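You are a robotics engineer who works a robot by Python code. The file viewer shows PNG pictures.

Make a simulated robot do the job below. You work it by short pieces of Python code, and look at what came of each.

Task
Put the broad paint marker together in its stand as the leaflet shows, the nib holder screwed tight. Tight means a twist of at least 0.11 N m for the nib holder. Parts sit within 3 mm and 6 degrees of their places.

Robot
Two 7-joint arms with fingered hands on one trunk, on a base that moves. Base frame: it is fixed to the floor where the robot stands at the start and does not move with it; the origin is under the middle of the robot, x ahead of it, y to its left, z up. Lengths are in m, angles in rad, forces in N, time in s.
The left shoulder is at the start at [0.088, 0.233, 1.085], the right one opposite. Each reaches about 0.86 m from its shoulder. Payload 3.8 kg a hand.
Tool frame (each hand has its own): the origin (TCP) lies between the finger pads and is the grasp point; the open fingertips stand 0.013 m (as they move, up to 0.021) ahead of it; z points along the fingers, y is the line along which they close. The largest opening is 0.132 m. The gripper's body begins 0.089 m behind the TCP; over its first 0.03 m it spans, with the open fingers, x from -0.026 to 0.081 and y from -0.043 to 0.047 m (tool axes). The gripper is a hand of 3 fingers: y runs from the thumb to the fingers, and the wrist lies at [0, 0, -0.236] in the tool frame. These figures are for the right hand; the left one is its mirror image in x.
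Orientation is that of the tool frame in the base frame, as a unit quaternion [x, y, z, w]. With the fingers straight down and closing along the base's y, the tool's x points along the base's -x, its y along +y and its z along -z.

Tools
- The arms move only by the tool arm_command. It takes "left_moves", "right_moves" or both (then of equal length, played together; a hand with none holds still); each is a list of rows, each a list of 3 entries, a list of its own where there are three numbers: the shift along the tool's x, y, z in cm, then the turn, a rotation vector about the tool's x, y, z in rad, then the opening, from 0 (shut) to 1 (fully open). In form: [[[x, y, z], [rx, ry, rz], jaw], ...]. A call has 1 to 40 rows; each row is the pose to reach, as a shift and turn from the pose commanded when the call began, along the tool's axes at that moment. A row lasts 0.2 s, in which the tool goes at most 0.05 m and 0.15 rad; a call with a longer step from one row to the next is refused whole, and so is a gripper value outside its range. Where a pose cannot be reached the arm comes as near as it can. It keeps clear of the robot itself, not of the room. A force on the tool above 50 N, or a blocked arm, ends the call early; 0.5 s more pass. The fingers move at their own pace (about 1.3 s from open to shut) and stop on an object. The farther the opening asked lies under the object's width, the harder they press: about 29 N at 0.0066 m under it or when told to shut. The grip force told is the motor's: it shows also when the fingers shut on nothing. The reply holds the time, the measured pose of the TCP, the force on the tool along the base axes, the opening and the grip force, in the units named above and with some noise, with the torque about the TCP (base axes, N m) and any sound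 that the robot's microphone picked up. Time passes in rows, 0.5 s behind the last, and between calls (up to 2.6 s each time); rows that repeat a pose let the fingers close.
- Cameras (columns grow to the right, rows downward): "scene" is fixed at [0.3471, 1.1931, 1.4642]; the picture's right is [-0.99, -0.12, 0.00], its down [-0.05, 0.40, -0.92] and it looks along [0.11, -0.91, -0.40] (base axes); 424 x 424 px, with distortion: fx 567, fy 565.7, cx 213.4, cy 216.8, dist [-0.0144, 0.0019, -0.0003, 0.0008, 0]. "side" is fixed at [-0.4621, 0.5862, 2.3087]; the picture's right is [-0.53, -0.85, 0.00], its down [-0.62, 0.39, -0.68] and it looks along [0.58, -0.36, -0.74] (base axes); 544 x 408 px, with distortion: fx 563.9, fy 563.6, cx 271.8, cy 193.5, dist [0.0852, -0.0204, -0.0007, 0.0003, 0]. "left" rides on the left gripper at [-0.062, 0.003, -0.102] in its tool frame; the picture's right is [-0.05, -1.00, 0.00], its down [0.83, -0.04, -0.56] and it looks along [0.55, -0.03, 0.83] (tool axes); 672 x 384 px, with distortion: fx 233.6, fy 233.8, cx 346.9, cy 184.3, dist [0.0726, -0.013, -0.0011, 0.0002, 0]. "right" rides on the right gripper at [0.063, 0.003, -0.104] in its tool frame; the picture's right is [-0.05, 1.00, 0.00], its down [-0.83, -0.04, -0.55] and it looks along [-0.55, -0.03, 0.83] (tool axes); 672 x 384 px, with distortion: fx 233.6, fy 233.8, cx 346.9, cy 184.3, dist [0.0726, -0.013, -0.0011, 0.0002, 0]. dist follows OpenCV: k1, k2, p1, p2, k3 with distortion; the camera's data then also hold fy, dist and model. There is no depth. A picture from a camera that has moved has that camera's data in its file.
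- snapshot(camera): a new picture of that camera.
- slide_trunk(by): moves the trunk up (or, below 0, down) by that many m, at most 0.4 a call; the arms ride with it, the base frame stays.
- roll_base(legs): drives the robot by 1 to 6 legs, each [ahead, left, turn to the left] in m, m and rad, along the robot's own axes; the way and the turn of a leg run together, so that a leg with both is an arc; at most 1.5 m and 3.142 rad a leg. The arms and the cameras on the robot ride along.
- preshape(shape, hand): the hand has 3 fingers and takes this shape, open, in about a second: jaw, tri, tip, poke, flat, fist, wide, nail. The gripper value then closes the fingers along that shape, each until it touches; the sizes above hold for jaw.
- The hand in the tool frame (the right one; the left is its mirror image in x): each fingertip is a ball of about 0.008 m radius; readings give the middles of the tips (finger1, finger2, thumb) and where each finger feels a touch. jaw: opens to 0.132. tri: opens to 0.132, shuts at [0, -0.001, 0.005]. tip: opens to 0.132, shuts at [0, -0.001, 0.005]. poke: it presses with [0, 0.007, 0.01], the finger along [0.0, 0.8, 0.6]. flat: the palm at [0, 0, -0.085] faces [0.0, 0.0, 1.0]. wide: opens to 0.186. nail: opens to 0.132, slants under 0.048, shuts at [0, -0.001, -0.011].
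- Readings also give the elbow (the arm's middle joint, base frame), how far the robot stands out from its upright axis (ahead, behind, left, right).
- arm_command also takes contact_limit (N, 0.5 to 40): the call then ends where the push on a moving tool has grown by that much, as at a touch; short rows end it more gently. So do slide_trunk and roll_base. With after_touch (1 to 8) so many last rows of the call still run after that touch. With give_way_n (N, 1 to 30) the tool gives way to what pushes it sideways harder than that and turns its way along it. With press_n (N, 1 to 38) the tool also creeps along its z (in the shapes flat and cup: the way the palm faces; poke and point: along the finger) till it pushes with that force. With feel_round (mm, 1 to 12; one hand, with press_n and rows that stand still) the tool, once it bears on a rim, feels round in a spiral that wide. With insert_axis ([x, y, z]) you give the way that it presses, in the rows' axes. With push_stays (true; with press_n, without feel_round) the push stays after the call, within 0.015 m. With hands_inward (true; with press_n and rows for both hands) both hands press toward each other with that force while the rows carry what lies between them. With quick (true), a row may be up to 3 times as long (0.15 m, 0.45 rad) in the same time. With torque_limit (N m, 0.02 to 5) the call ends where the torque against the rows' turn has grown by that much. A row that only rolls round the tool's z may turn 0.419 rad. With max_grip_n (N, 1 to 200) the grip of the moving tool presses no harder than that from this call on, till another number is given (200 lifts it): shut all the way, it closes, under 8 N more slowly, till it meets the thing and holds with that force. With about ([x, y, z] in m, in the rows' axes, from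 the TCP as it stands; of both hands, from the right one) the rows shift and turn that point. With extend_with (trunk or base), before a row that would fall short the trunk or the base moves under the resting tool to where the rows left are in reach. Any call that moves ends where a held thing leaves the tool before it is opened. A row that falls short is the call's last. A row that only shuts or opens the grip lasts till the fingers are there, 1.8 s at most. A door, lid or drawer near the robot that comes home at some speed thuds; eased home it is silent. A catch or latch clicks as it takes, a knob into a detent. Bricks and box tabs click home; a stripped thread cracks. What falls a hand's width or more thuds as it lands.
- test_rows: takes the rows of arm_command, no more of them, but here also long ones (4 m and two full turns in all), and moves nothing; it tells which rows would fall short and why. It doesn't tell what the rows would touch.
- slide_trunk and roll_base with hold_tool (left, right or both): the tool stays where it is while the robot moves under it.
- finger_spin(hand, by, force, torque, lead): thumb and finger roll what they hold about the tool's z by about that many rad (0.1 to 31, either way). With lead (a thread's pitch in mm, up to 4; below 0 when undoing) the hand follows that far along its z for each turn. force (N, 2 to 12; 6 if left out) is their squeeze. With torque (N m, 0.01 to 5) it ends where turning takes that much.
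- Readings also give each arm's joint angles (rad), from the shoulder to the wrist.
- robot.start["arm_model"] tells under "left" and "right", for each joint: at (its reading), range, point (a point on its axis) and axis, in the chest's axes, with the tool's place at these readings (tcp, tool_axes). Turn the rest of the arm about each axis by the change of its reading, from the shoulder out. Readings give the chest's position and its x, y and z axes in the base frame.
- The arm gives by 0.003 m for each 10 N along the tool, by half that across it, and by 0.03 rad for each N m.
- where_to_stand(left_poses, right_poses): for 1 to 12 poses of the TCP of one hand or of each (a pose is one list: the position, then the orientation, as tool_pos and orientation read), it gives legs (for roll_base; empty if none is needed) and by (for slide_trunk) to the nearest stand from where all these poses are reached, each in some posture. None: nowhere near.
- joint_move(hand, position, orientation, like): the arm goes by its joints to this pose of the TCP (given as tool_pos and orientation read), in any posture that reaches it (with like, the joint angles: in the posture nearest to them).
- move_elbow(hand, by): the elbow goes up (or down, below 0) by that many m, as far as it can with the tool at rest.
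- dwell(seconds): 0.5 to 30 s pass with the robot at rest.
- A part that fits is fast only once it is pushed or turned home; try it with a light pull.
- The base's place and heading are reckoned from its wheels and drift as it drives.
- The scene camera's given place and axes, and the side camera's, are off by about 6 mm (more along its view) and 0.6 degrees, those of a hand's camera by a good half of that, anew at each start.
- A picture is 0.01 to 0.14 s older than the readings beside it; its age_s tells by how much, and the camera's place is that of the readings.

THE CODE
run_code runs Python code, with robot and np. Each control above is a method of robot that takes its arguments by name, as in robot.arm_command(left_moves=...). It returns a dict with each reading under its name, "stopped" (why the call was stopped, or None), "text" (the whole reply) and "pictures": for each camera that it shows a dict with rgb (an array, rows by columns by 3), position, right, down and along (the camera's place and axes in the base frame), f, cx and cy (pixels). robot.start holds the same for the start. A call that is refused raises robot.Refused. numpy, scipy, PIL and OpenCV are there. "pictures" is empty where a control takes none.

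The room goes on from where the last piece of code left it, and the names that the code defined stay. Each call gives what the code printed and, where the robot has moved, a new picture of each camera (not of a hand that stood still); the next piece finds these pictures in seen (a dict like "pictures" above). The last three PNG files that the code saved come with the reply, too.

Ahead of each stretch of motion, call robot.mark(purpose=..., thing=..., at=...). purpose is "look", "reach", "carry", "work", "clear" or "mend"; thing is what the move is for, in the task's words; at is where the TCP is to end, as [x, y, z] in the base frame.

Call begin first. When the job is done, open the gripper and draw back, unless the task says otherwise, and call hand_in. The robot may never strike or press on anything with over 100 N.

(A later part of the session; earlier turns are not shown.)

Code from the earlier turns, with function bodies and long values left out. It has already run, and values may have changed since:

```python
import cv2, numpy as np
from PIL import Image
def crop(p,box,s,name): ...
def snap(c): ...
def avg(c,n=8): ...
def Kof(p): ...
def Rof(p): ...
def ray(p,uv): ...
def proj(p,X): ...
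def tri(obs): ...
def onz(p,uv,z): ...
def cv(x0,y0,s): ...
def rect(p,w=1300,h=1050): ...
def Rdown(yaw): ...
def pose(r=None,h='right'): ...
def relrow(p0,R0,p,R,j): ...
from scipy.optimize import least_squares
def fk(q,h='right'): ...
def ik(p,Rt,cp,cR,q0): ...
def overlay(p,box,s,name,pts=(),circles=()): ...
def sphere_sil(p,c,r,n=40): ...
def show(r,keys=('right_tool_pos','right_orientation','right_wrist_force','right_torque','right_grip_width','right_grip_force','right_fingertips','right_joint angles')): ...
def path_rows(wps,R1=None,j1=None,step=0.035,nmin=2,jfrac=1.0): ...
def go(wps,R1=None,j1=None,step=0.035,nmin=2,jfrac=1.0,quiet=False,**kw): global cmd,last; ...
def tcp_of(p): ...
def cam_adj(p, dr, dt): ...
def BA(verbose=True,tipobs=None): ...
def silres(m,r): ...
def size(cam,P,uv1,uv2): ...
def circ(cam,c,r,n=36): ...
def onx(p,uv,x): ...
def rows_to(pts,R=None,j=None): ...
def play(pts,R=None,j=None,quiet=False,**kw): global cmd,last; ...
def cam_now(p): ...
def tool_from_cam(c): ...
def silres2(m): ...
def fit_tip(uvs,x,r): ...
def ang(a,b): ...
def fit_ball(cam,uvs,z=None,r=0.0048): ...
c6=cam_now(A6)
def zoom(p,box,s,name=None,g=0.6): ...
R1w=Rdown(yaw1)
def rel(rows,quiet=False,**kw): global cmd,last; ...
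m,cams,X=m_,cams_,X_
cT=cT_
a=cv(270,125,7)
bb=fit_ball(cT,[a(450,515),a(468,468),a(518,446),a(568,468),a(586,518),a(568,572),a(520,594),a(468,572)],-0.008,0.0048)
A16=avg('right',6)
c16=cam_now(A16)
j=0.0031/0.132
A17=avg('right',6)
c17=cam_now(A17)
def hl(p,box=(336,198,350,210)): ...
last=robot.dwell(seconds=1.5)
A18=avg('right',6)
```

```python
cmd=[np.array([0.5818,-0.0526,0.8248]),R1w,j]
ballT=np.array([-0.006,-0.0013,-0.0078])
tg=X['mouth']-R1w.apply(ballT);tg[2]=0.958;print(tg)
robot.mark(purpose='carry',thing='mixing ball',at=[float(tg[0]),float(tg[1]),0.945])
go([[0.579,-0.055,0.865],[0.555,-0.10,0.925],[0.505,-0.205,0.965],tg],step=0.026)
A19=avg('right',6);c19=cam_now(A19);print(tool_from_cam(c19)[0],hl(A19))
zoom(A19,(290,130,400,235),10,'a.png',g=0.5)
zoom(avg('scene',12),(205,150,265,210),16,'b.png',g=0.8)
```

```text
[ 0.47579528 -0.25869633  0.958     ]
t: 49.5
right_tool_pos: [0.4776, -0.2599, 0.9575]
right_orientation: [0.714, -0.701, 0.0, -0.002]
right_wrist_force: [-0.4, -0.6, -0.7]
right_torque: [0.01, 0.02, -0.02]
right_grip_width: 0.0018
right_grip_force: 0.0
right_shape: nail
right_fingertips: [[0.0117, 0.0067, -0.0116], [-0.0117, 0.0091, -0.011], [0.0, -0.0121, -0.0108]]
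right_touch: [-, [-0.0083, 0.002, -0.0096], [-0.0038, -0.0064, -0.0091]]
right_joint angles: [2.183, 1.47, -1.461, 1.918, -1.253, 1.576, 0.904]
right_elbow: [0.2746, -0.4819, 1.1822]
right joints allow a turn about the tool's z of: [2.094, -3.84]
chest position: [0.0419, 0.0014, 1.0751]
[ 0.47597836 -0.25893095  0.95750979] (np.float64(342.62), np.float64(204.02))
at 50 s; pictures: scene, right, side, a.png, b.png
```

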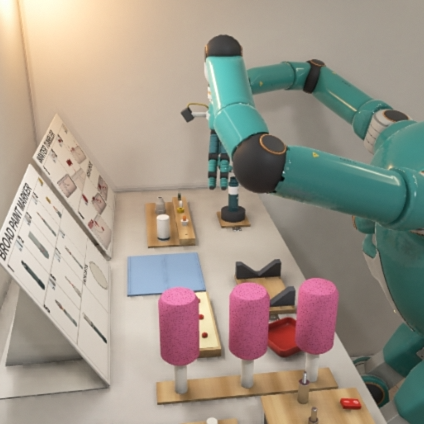

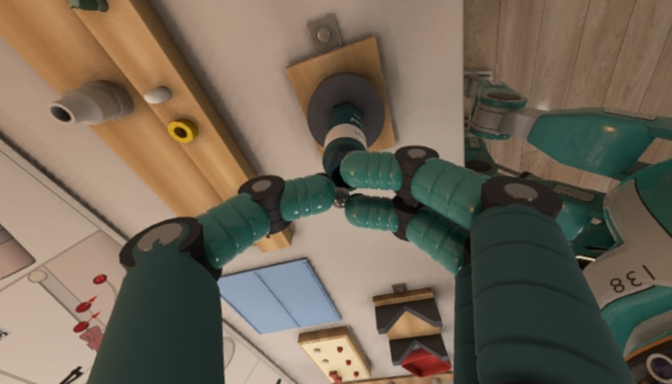

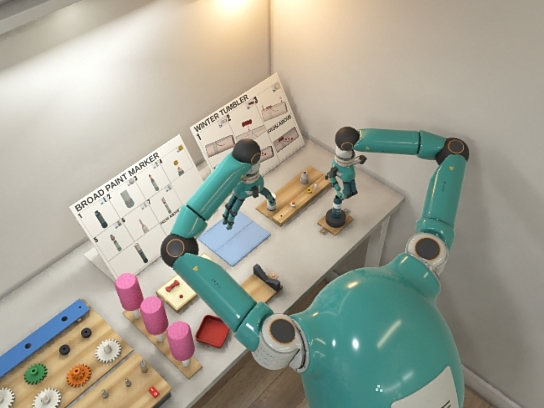

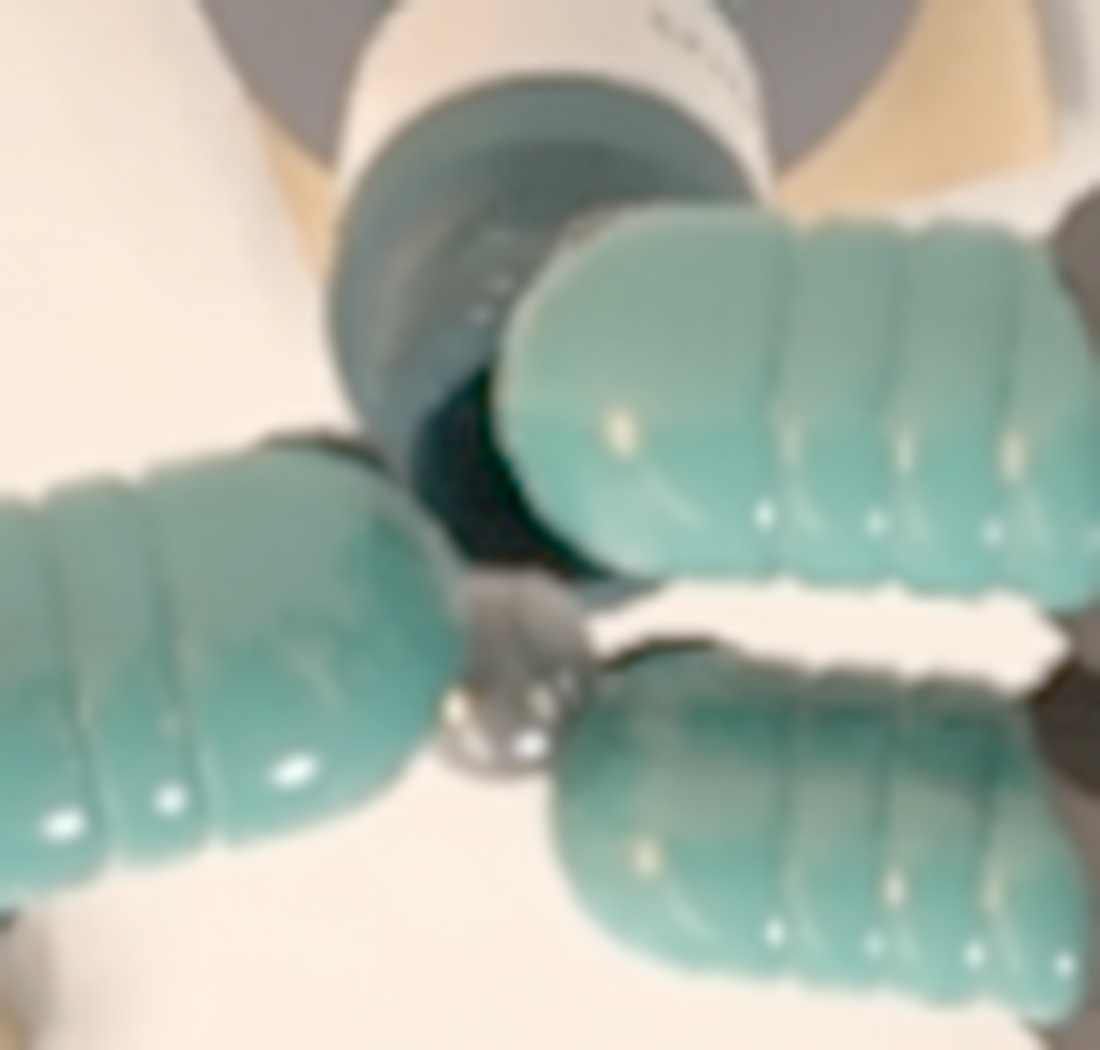

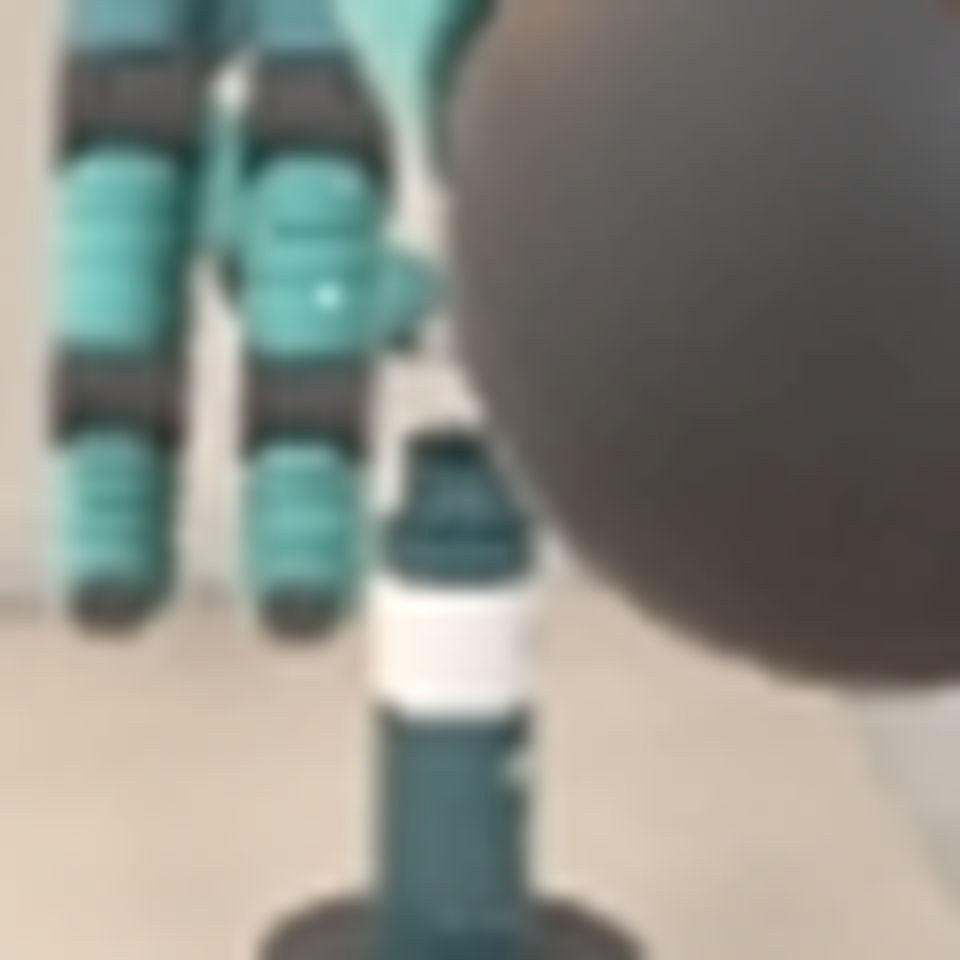

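```python
a=cv(290,130,10)
def fit_circ(cam,uvs,z,r=None,g=None,wr=3):
    Pts=np.array([onz(cam,uv,z)[:2] for uv in uvs])
    g=Pts.mean(0) if g is None else g
    def f(v):
        res=np.linalg.norm(Pts-v[:2],axis=1)-v[2]
        return np.r_[res,(v[2]-r)*wr if r else 0]*1000
    s=least_squares(f,[g[0],g[1],r or 0.01],x_scale=1e-3);return s.x,np.abs(s.fun).max()
def gam(p,g=0.5):
    o=dict(p);o['rgb']=np.clip((p['rgb']/255.)**g*290,0,255).astype(np.uint8);return o
overlay(gam(c19),(305,125,385,215),12,'a.png',circles=[circ(c19,X['mouth'],0.0076),circ(c19,X['mouth'],0.0101)])
bb=fit_ball(cT,[a(480,568),a(540,575),a(580,610),a(592,660),a(520,776),a(470,770),a(445,745)],-0.0075,0.0048);print('ball',bb)
pt,Rt=tool_from_cam(c19);mt=Rt.inv().apply(X['mouth']-pt);print('mouth predicted in tool',mt)
print(fit_circ(cT,[a(490,368),a(445,400),a(415,445),a(420,490),a(580,580),a(610,577)],mt[2],0.0076,g=mt[:2]))
overlay(c19,(30,0,420,170),3,'b.png',pts=proj(c19,[X[k] for k in ['pNR','pFR','pNL','pFL','sR','collar','holder','nibW']]))
```

```text
ball [-0.0051721  -0.00255357  0.00474046]
mouth predicted in tool [-0.00619963 -0.0011121   0.0117557 ]
(array([-6.28226772e-03,  8.82721786e-05,  7.54202393e-03]), np.float64(0.29290425490975225))
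at 50 s; pictures: a.png, b.png
```

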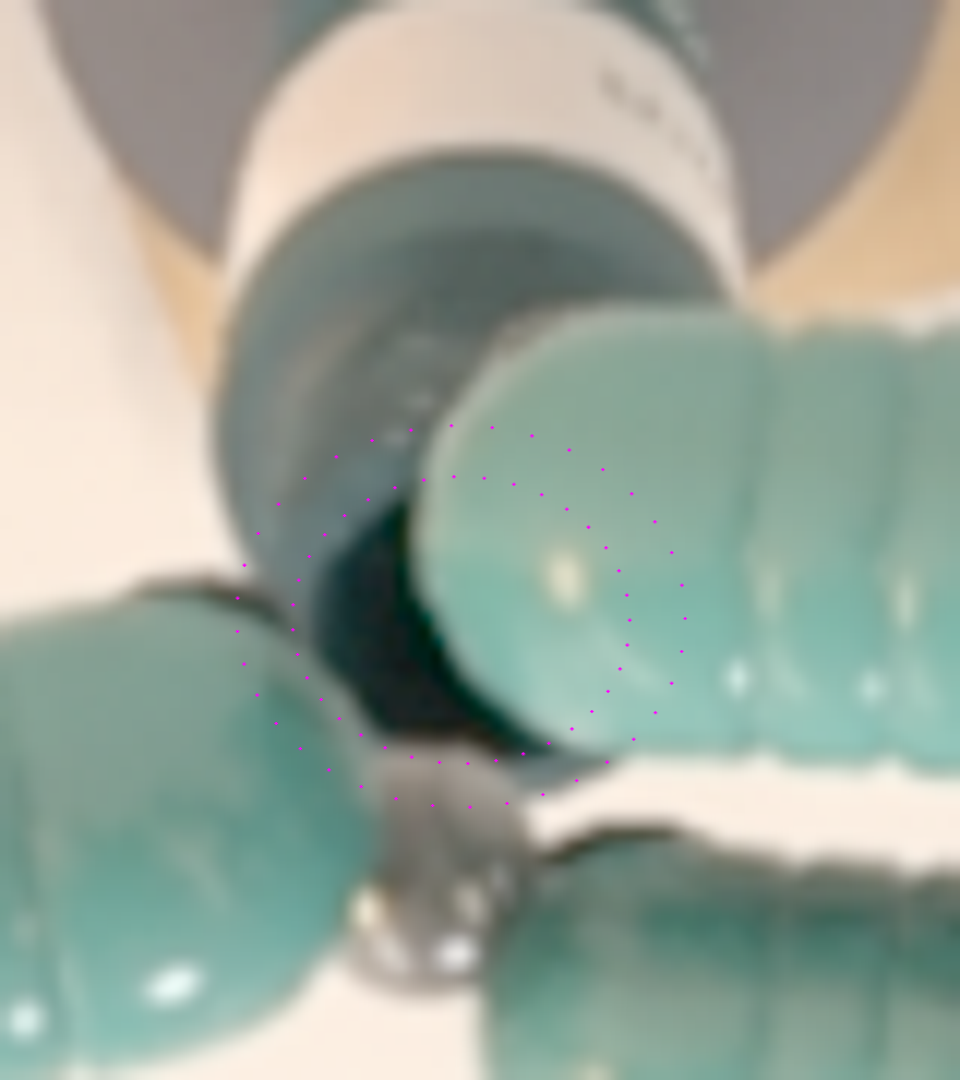

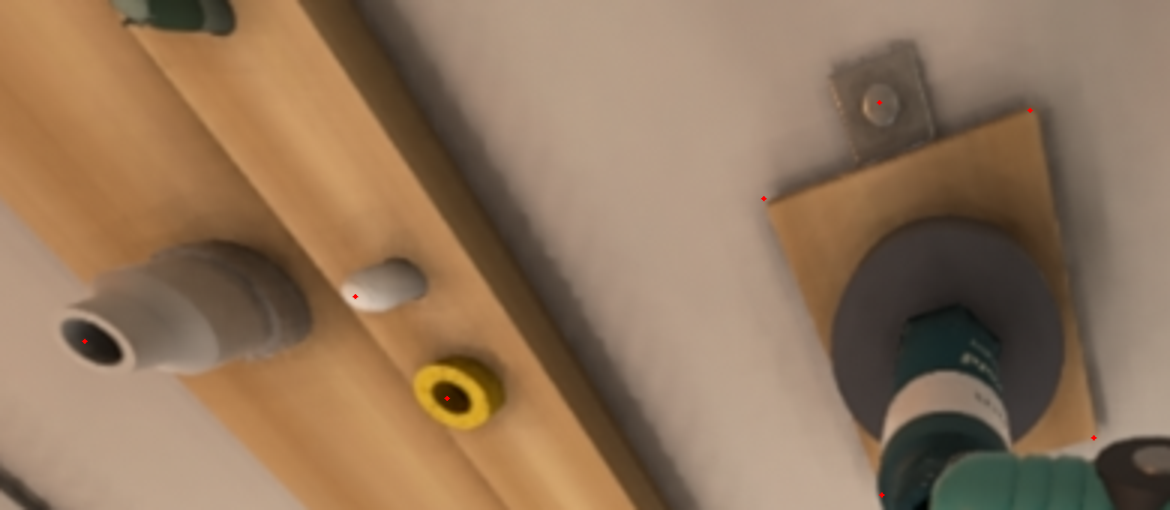

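```python
dx,dy,dz=-0.09,0.27,1.28
rel([[[dx*min(1,2*f),dy*min(1,2*f),dz*f],[0,0,0],j] for f in (0.2,0.5,0.8,0.95,1.0)])
A20=avg('right',6);c20=cam_now(A20);pt,Rt=tool_from_cam(c20);print(pt,Rt.inv().apply(X['mouth']-pt))
overlay(gam(c20),(305,135,385,225),12,'a.png',circles=[circ(c20,X['mouth'],0.0076),circ(c20,X['mouth'],0.0101)])
zoom(avg('scene',12),(215,160,255,200),20,'b.png',g=0.8)
```

```text
t: 51.0
right_tool_pos: [0.4748, -0.257, 0.9454]
right_orientation: [0.714, -0.701, 0.0, 0.0]
right_wrist_force: [-0.5, -0.5, -0.4]
right_torque: [0.01, -0.01, -0.02]
right_grip_width: 0.0023
right_grip_force: 0.0
right_shape: nail
right_fingertips: [[0.0117, 0.0067, -0.0116], [-0.0117, 0.0091, -0.011], [0.0, -0.0121, -0.0108]]
right_touch: [-, [-0.0078, 0.0037, -0.0076], [-0.0042, -0.0055, -0.0086]]
right_joint angles: [2.159, 1.477, -1.466, 1.944, -1.269, 1.55, 0.916]
right_elbow: [0.2733, -0.4789, 1.1766]
right joints allow a turn about the tool's z of: [2.094, -3.84]
chest position: [0.042, 0.0014, 1.0751]
[ 0.47347288 -0.25964861  0.94517815] [-0.0069166  -0.00363108 -0.00058513]
at 51 s; pictures: scene, right, side, a.png, b.png
```

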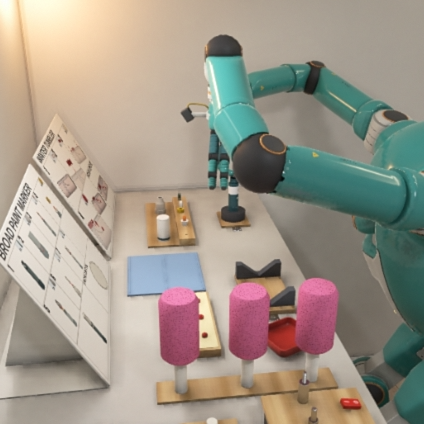

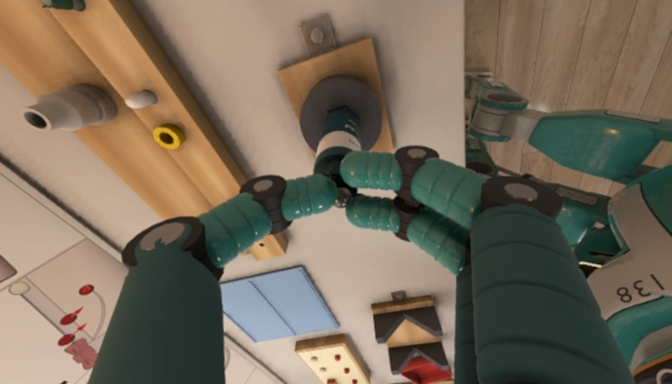

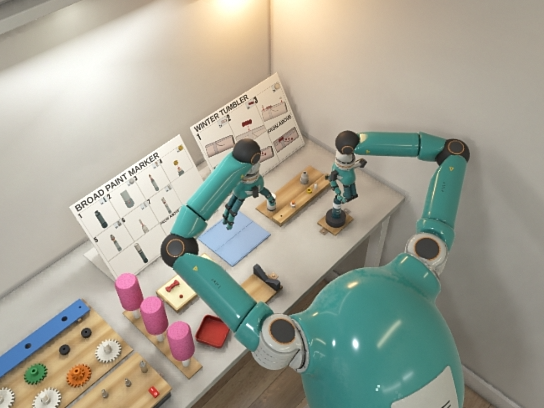

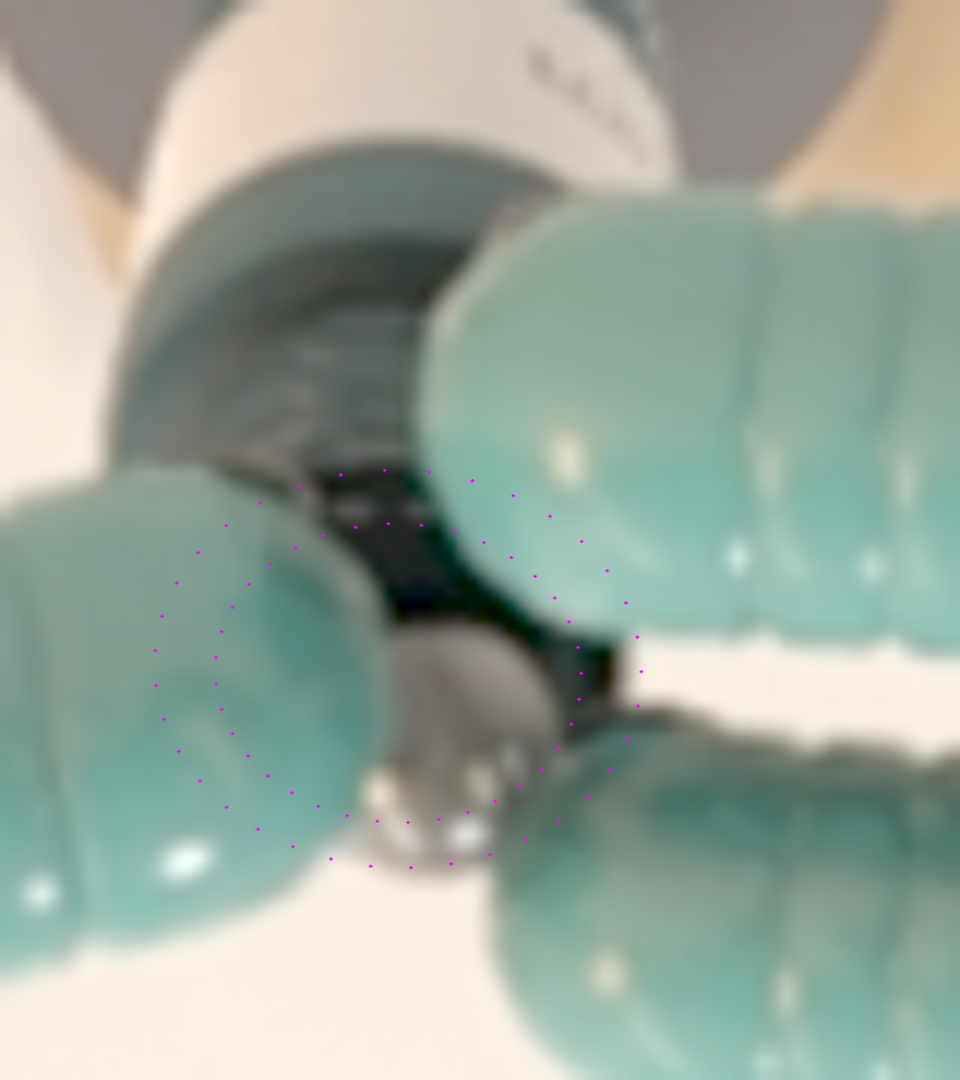

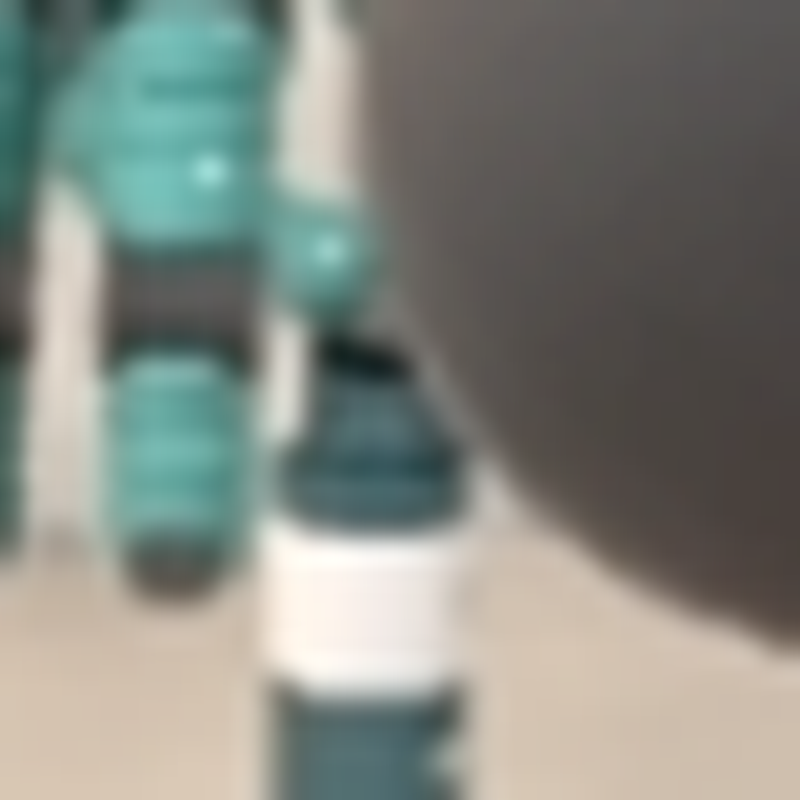

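```python
from scipy.ndimage import map_coordinates,gaussian_filter
def edge_pts(p,cam,c,r,th,w=2.5,chan=None,sign=0):
    # sub-pixel edge points near the projected circle
    g=p['rgb'].astype(float);g=g.mean(2) if chan is None else chan(g)
    out=[]
    for t in th:
        e=np.array([np.cos(t),np.sin(t),0]);tt=np.array([-np.sin(t),np.cos(t),0])
        u0=proj(cam,c+r*e)[0];tg_=proj(cam,c+r*e+1e-4*tt)[0]-u0;n=np.array([tg_[1],-tg_[0]]);n/=np.linalg.norm(n)
        if n@(proj(cam,c+(r+1e-4)*e)[0]-u0)<0:n=-n
        s=np.arange(-w,w+0.01,0.1);v=map_coordinates(g,[u0[1]+s*n[1],u0[0]+s*n[0]],order=3)
        dv=np.gradient(v);dv=np.abs(dv) if sign==0 else dv*sign
        out.append(u0+s[dv.argmax()]*n)
    return out
a=cv(305,125,12);b=cv(305,135,12);c_=cv(255,55,14)
band19=[a(235,300),a(280,230),a(350,178),a(430,152),a(500,147),a(580,162),a(660,208),a(720,270)]
band20=[b(135,290),b(180,228),b(250,172),b(330,143),b(400,138),b(480,150),b(550,180)]
band1=[c_(300,295),c_(400,272),c_(500,300),c_(580,360),c_(640,450),c_(662,550)]
for z in (0.918,0.921,0.924):
    print(z,fit_circ(c19,band19,z,g=X['mouth'][:2])[0].round(4),fit_circ(c20,band20,z,g=X['mouth'][:2])[0].round(4),fit_circ(cams['v1'],band1,z,g=X['mouth'][:2])[0].round(4))
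for cc,bd,nm in ((c19,band19,19),(c20,band20,20)):
    pt,Rt=tool_from_cam(cc);v=fit_circ(cc,bd,0.921,0.0148,g=X['mouth'][:2])[0];print(nm,Rt.inv().apply(np.r_[v[:2],0.921]-pt).round(4))
print('ball',fit_ball(cT,[b(400,625),b(460,620),b(525,655),b(560,720),b(440,878),b(390,868),b(362,830)],-0.0075,0.0048))
print(cams['scene']['position'],[onz(cams['scene'],(233.3,v_),0.92) for v_ in (186,)])
for z in (0.9458,0.93,0.921,0.90):print(z,proj(cams['scene'],[0.477,-0.2527+0.0145,z]),proj(cams['scene'],[0.477,-0.2527,z]))
```

```text
0.918 [ 0.4761 -0.2495  0.0144] [ 0.4779 -0.2503  0.0141] [ 0.4787 -0.254   0.0142]
0.921 [ 0.4761 -0.2511  0.0141] [ 0.4777 -0.252   0.0137] [ 0.4779 -0.2534  0.014 ]
0.924 [ 0.476  -0.2526  0.0138] [ 0.4776 -0.2537  0.0134] [ 0.4771 -0.2529  0.0138]
19 [-0.0085 -0.0002  0.0365]
20 [-0.0087 -0.0041  0.0242]
ball [-0.00538164 -0.00164503  0.00491711]
[0.34948837 1.18996833 1.46050909] [array([ 0.47582836, -0.25465773,  0.92      ])]
0.9458 [[232.45146515 179.09235006]] [[232.95967133 177.2942916 ]]
0.93 [[232.35705562 184.61836368]] [[232.86397882 182.78027065]]
0.921 [[232.30364135 187.74575034]] [[232.80983456 185.88517953]]
0.9 [[232.18002174 194.98619524]] [[232.68451405 193.07408279]]
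at 51 s; pictures: none, as the robot has not moved
```

```python
d=[-0.11,-0.15,0.05]
rel([[d,[0,0,0],j]]*3+[[d,[0,0,0],0.12]]*2)
A21=avg('right',6);c21=cam_now(A21);pt,Rt=tool_from_cam(c21);print(pt,Rt.inv().apply(X['mouth']-pt))
overlay(gam(c21,0.4),(300,135,390,230),11,'a.png',circles=[circ(c21,X['mouth'],0.0076),circ(c21,X['mouth'],0.0101)])
```

```text
t: 52.7
right_tool_pos: [0.4761, -0.2568, 0.9446]
right_orientation: [0.714, -0.701, 0.0, 0.0]
right_wrist_force: [0.5, -0.4, 0.1]
right_mean force: [0.31, 0.07, -0.08]
right_torque: [0.03, 0.0, 0.01]
right_grip_width: 0.0155
right_grip_force: 0.0
right_shape: nail
right_fingertips: [[0.0115, 0.0153, -0.0107], [-0.0118, 0.016, -0.0107], [-0.0005, -0.0171, -0.0126]]
right_joint angles: [2.159, 1.47, -1.464, 1.939, -1.271, 1.552, 0.916]
right_elbow: [0.273, -0.4805, 1.1771]
right joints allow a turn about the tool's z of: [2.094, -3.84]
chest position: [0.042, 0.0014, 1.0751]
heard: thud
[ 0.47405247 -0.25792065  0.94549397] [-0.00519693 -0.00302471 -0.00027335]
at 53 s; pictures: scene, right, side, a.png
```

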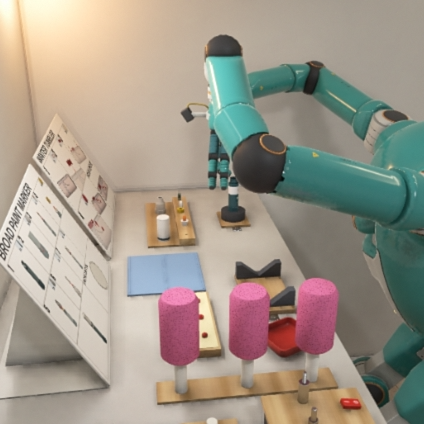

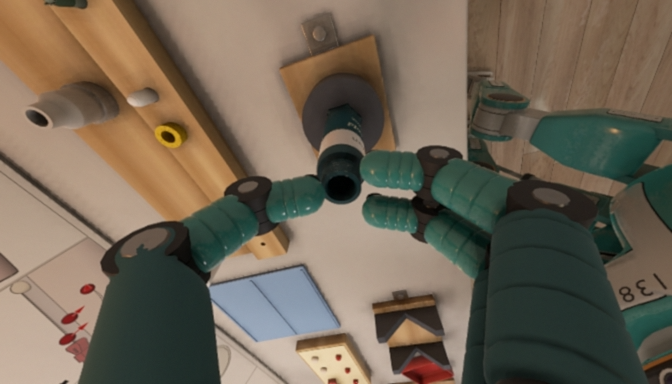

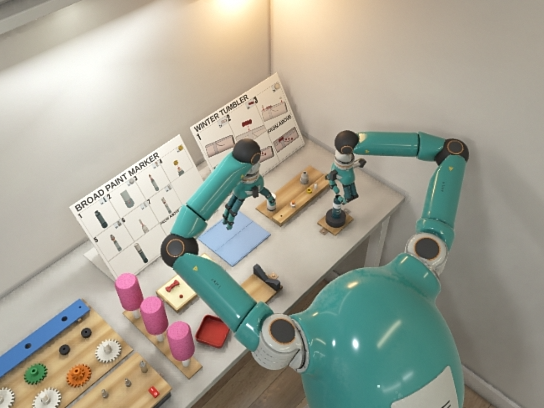

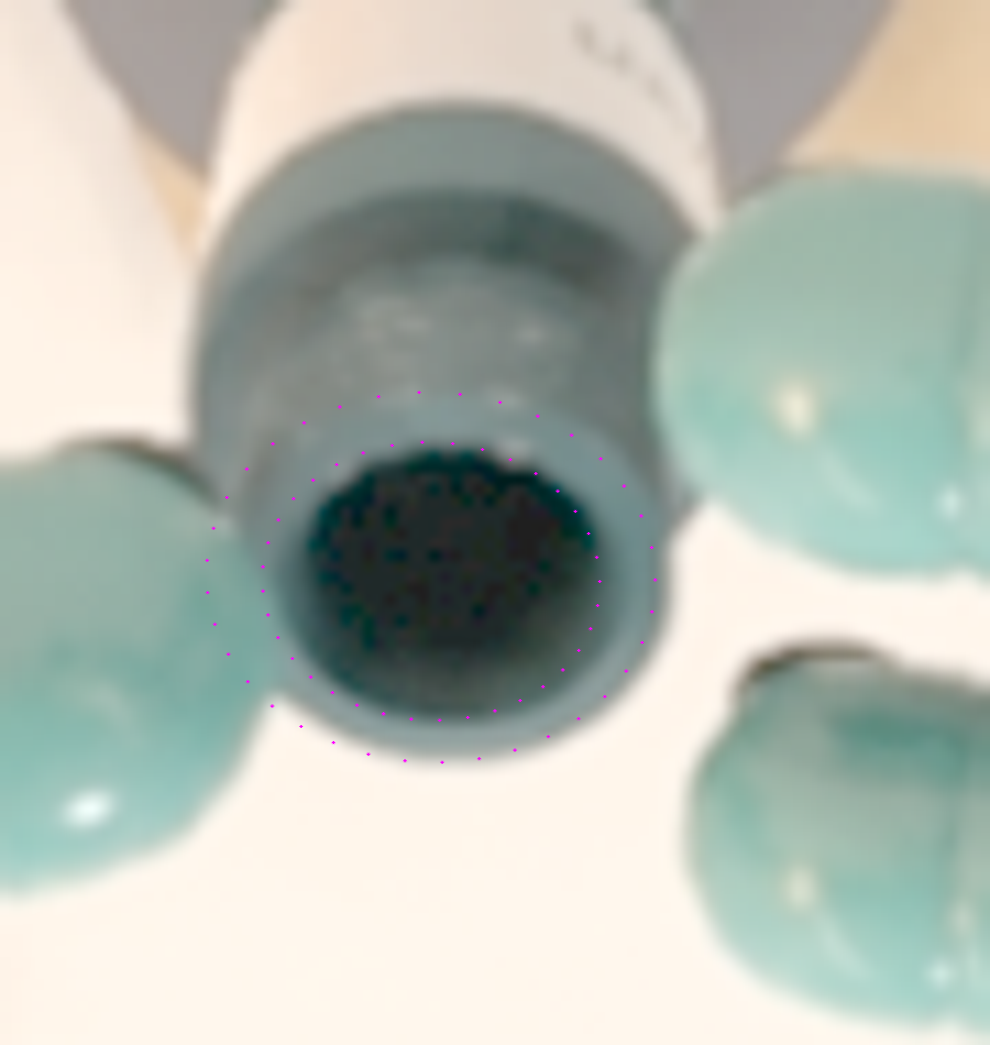

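```python
F=X['flange']
def cz(P,z): return np.array([P[0],P[1],z])
ims=[]
for c_ in (cams['v3'],c6):
    u0=proj(c_,F)[0];box=(int(u0[0])-30,int(u0[1])-32,int(u0[0])+32,int(u0[1])+30)
    ims.append(np.vstack([overlay(gam(c_,0.7),box,9,None),overlay(gam(c_,0.7),box,9,None,circles=[circ(c_,F,0.0098,24),circ(c_,X['valve'],0.0047,16),circ(c_,cz(F,0.8411),0.0075,24)])]))
Image.fromarray(np.hstack(ims)).save('a.png')
cs=dict(cams['scene']);cs['rgb']=avg('scene',20)['rgb']
i1=overlay(cs,(170,200,200,236),18,None);i2=overlay(cs,(170,200,200,236),18,None,circles=[circ(cs,F,0.0098,24),circ(cs,X['valve'],0.0047,16),circ(cs,cz(F,0.8411),0.0075,24)])
Image.fromarray(np.hstack([i1,i2])).save('b.png')
zoom(A21,(15,70,200,160),7,'c.png',g=0.7)
```

```text
at 53 s; pictures: a.png, b.png, c.png
```

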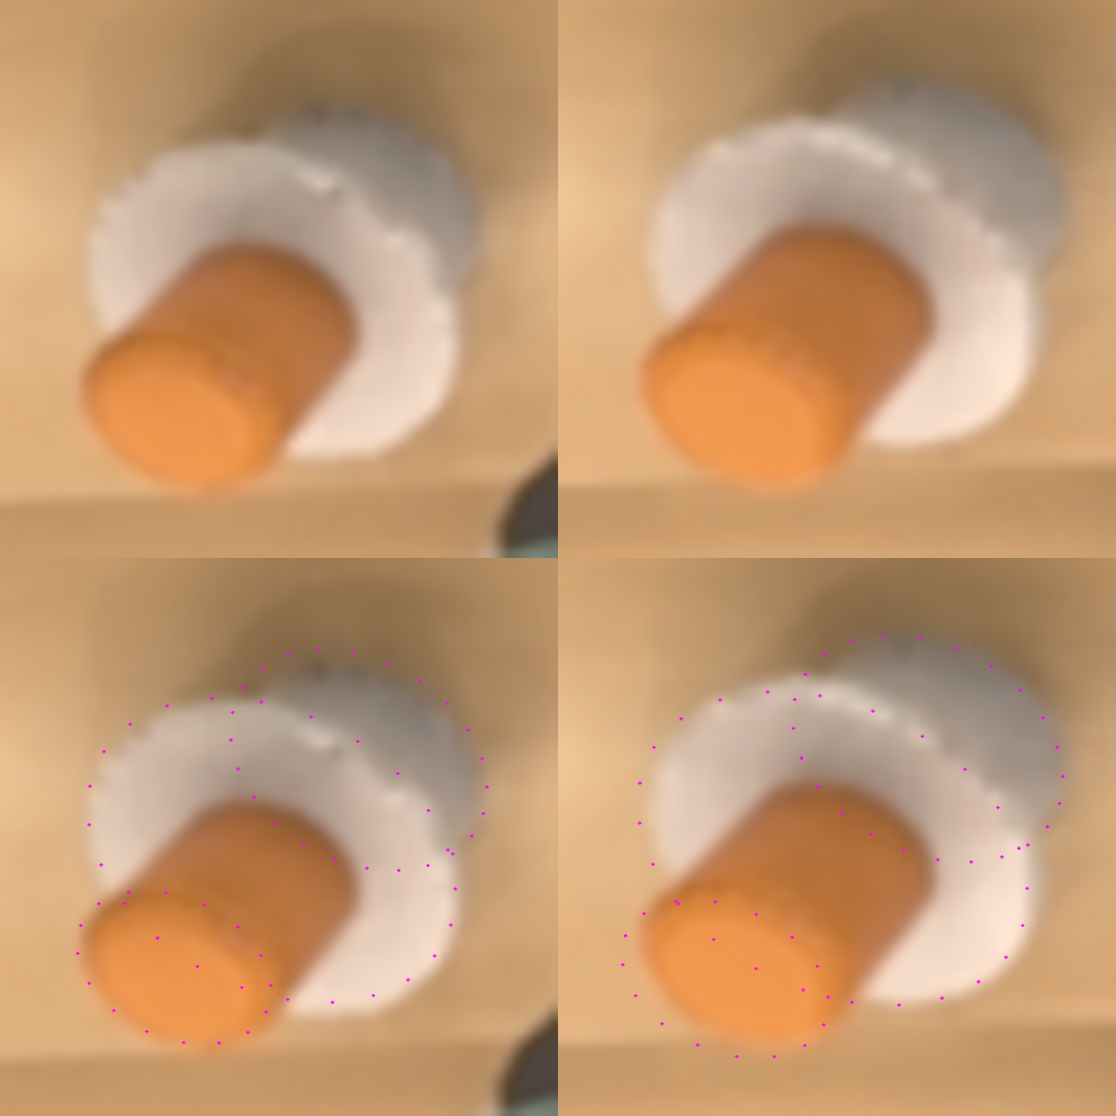

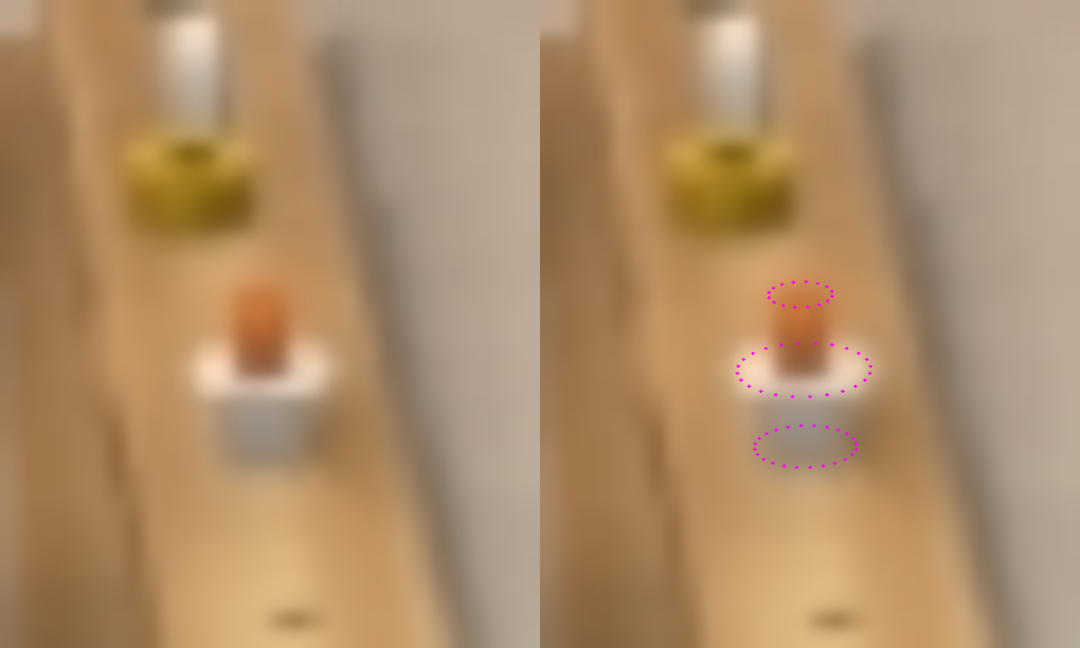

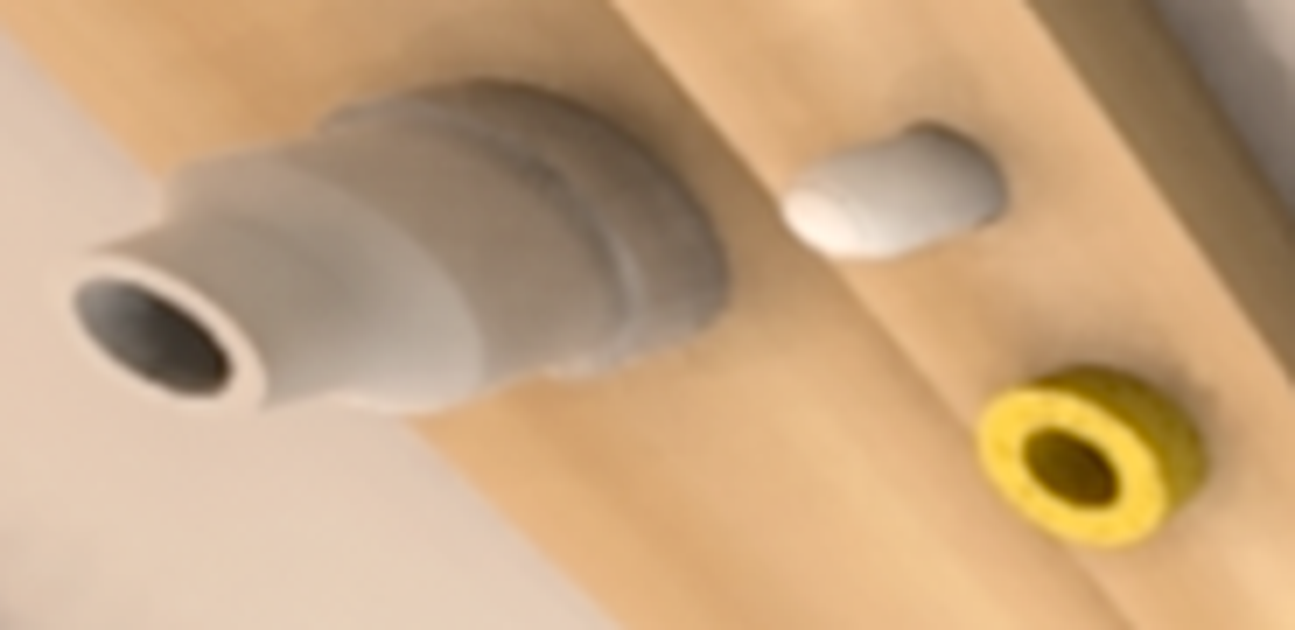

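```python
cmd=[np.array([0.4750,-0.2577,0.9450]),R1w,0.12]
tg=X['flange']-R1w.apply([0,0.0018,0]);tg[2]=0.857
robot.mark(purpose='reach',thing='valve',at=[float(tg[0]),float(tg[1]),0.841])
go([[0.487,-0.248,0.958],[0.54,-0.205,0.953],[0.590,-0.164,0.90],tg],j1=0.21,jfrac=0.3,max_grip_n=10)
A22=avg('right',6);c22=cam_now(A22);pt,Rt=tool_from_cam(c22);print(pt,Rt.inv().apply(X['flange']-pt))
overlay(gam(c22,0.7),(290,125,410,235),9,'a.png',circles=[circ(c22,X['flange'],0.0098),circ(c22,X['valve'],0.0047,16)])
```

```text
t: 55.0
right_tool_pos: [0.5963, -0.156, 0.8565]
right_orientation: [0.714, -0.7, -0.001, 0.0]
right_wrist_force: [0.5, -0.3, -0.1]
right_torque: [-0.01, -0.04, -0.02]
right_grip_width: 0.0259
right_grip_force: 0.0
right_shape: nail
right_fingertips: [[0.0124, 0.0217, -0.0108], [-0.0122, 0.0213, -0.0112], [-0.0006, -0.0228, -0.012]]
right_joint angles: [2.061, 0.953, -1.55, 1.382, -1.367, 1.419, 0.838]
right_elbow: [0.3805, -0.3599, 1.1302]
right joints allow a turn about the tool's z of: [2.094, -3.84]
chest position: [0.0415, 0.0011, 1.0771]
[ 0.59589303 -0.15670392  0.85816298] [ 2.13045904e-03 -8.79703196e-05  4.67092325e-03]
at 55 s; pictures: scene, right, side, a.png
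```

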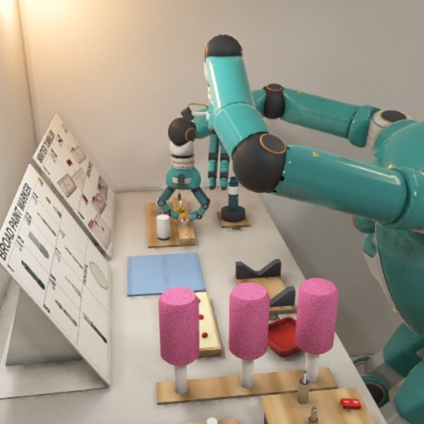

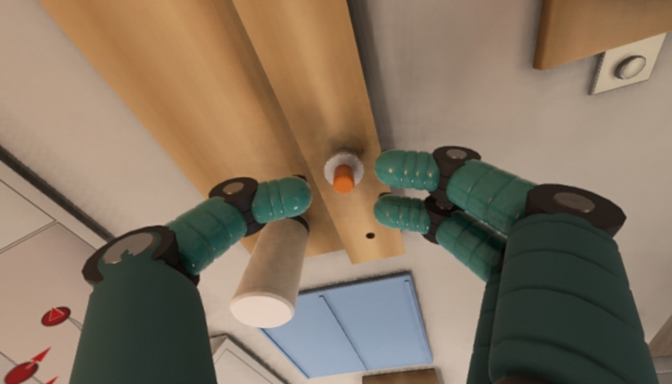

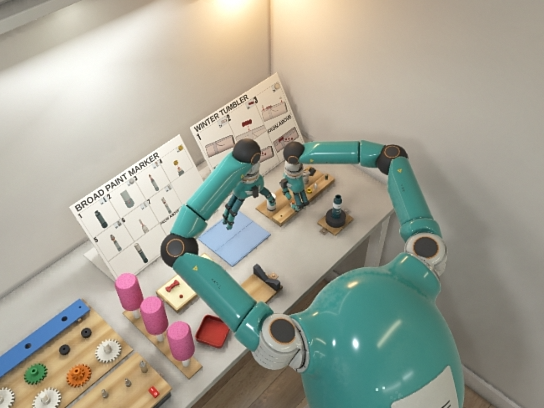

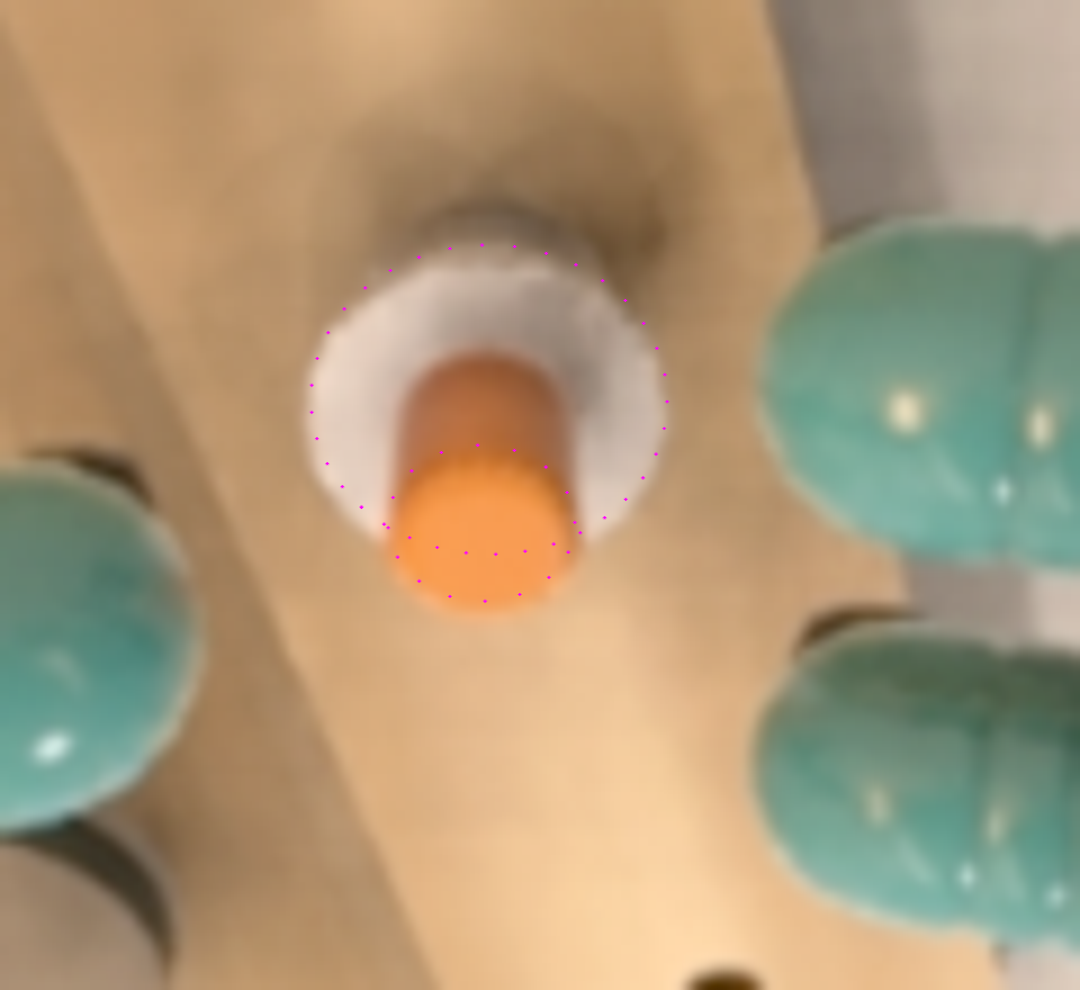

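```python
rel([[[0,-0.04*min(1,2*f),1.6*f],[0,0,0],0.21] for f in (0.25,0.6,0.87,1.0)])
A23=avg('right',6);c23=cam_now(A23);pt,Rt=tool_from_cam(c23);ft=Rt.inv().apply(X['flange']-pt);print(pt,ft)
cT['rgb']=A23['rgb']
th=np.radians([60,75,90,105,120,135,225,240,255,270,285,300,40,320])
E=edge_pts(A23,cT,ft,0.0098,th,w=4,chan=lambda g:g[...,2],sign=-1)
for dz in (-0.001,0,0.001): print(dz,fit_circ(cT,E,ft[2]+dz,g=ft[:2]))
overlay(gam(cT,0.7),(290,140,410,250),9,'a.png',pts=E,circles=[circ(cT,ft,0.0098)])
zoom(avg('scene',16),(160,200,210,240),20,'b.png',g=0.9)
```

```text
t: 56.1
right_tool_pos: [0.5993, -0.158, 0.8411]
right_orientation: [0.714, -0.7, 0.0, 0.0]
right_wrist_force: [0.7, -0.4, -0.6]
right_torque: [0.02, 0.01, -0.01]
right_grip_width: 0.0259
right_grip_force: 0.1
right_shape: nail
right_fingertips: [[0.0124, 0.0217, -0.0108], [-0.0122, 0.0213, -0.0112], [-0.0006, -0.0228, -0.012]]
right_joint angles: [2.037, 0.948, -1.555, 1.381, -1.384, 1.393, 0.836]
right_elbow: [0.3824, -0.3616, 1.1232]
right joints allow a turn about the tool's z of: [2.094, -3.84]
chest position: [0.0414, 0.0011, 1.0771]
[ 0.59742264 -0.15901362  0.84049995] [-0.00023791  0.00137839 -0.0129893 ]
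-0.001 (array([0.001253  , 0.00063739, 0.00954712]), np.float64(0.13454835101513532))
0 (array([0.00053357, 0.00059783, 0.00966371]), np.float64(0.13619142972138598))
0.001 (array([-0.00018586,  0.00055828,  0.0097803 ]), np.float64(0.13783448801607706))
at 56 s; pictures: scene, right, side, a.png, b.png
```

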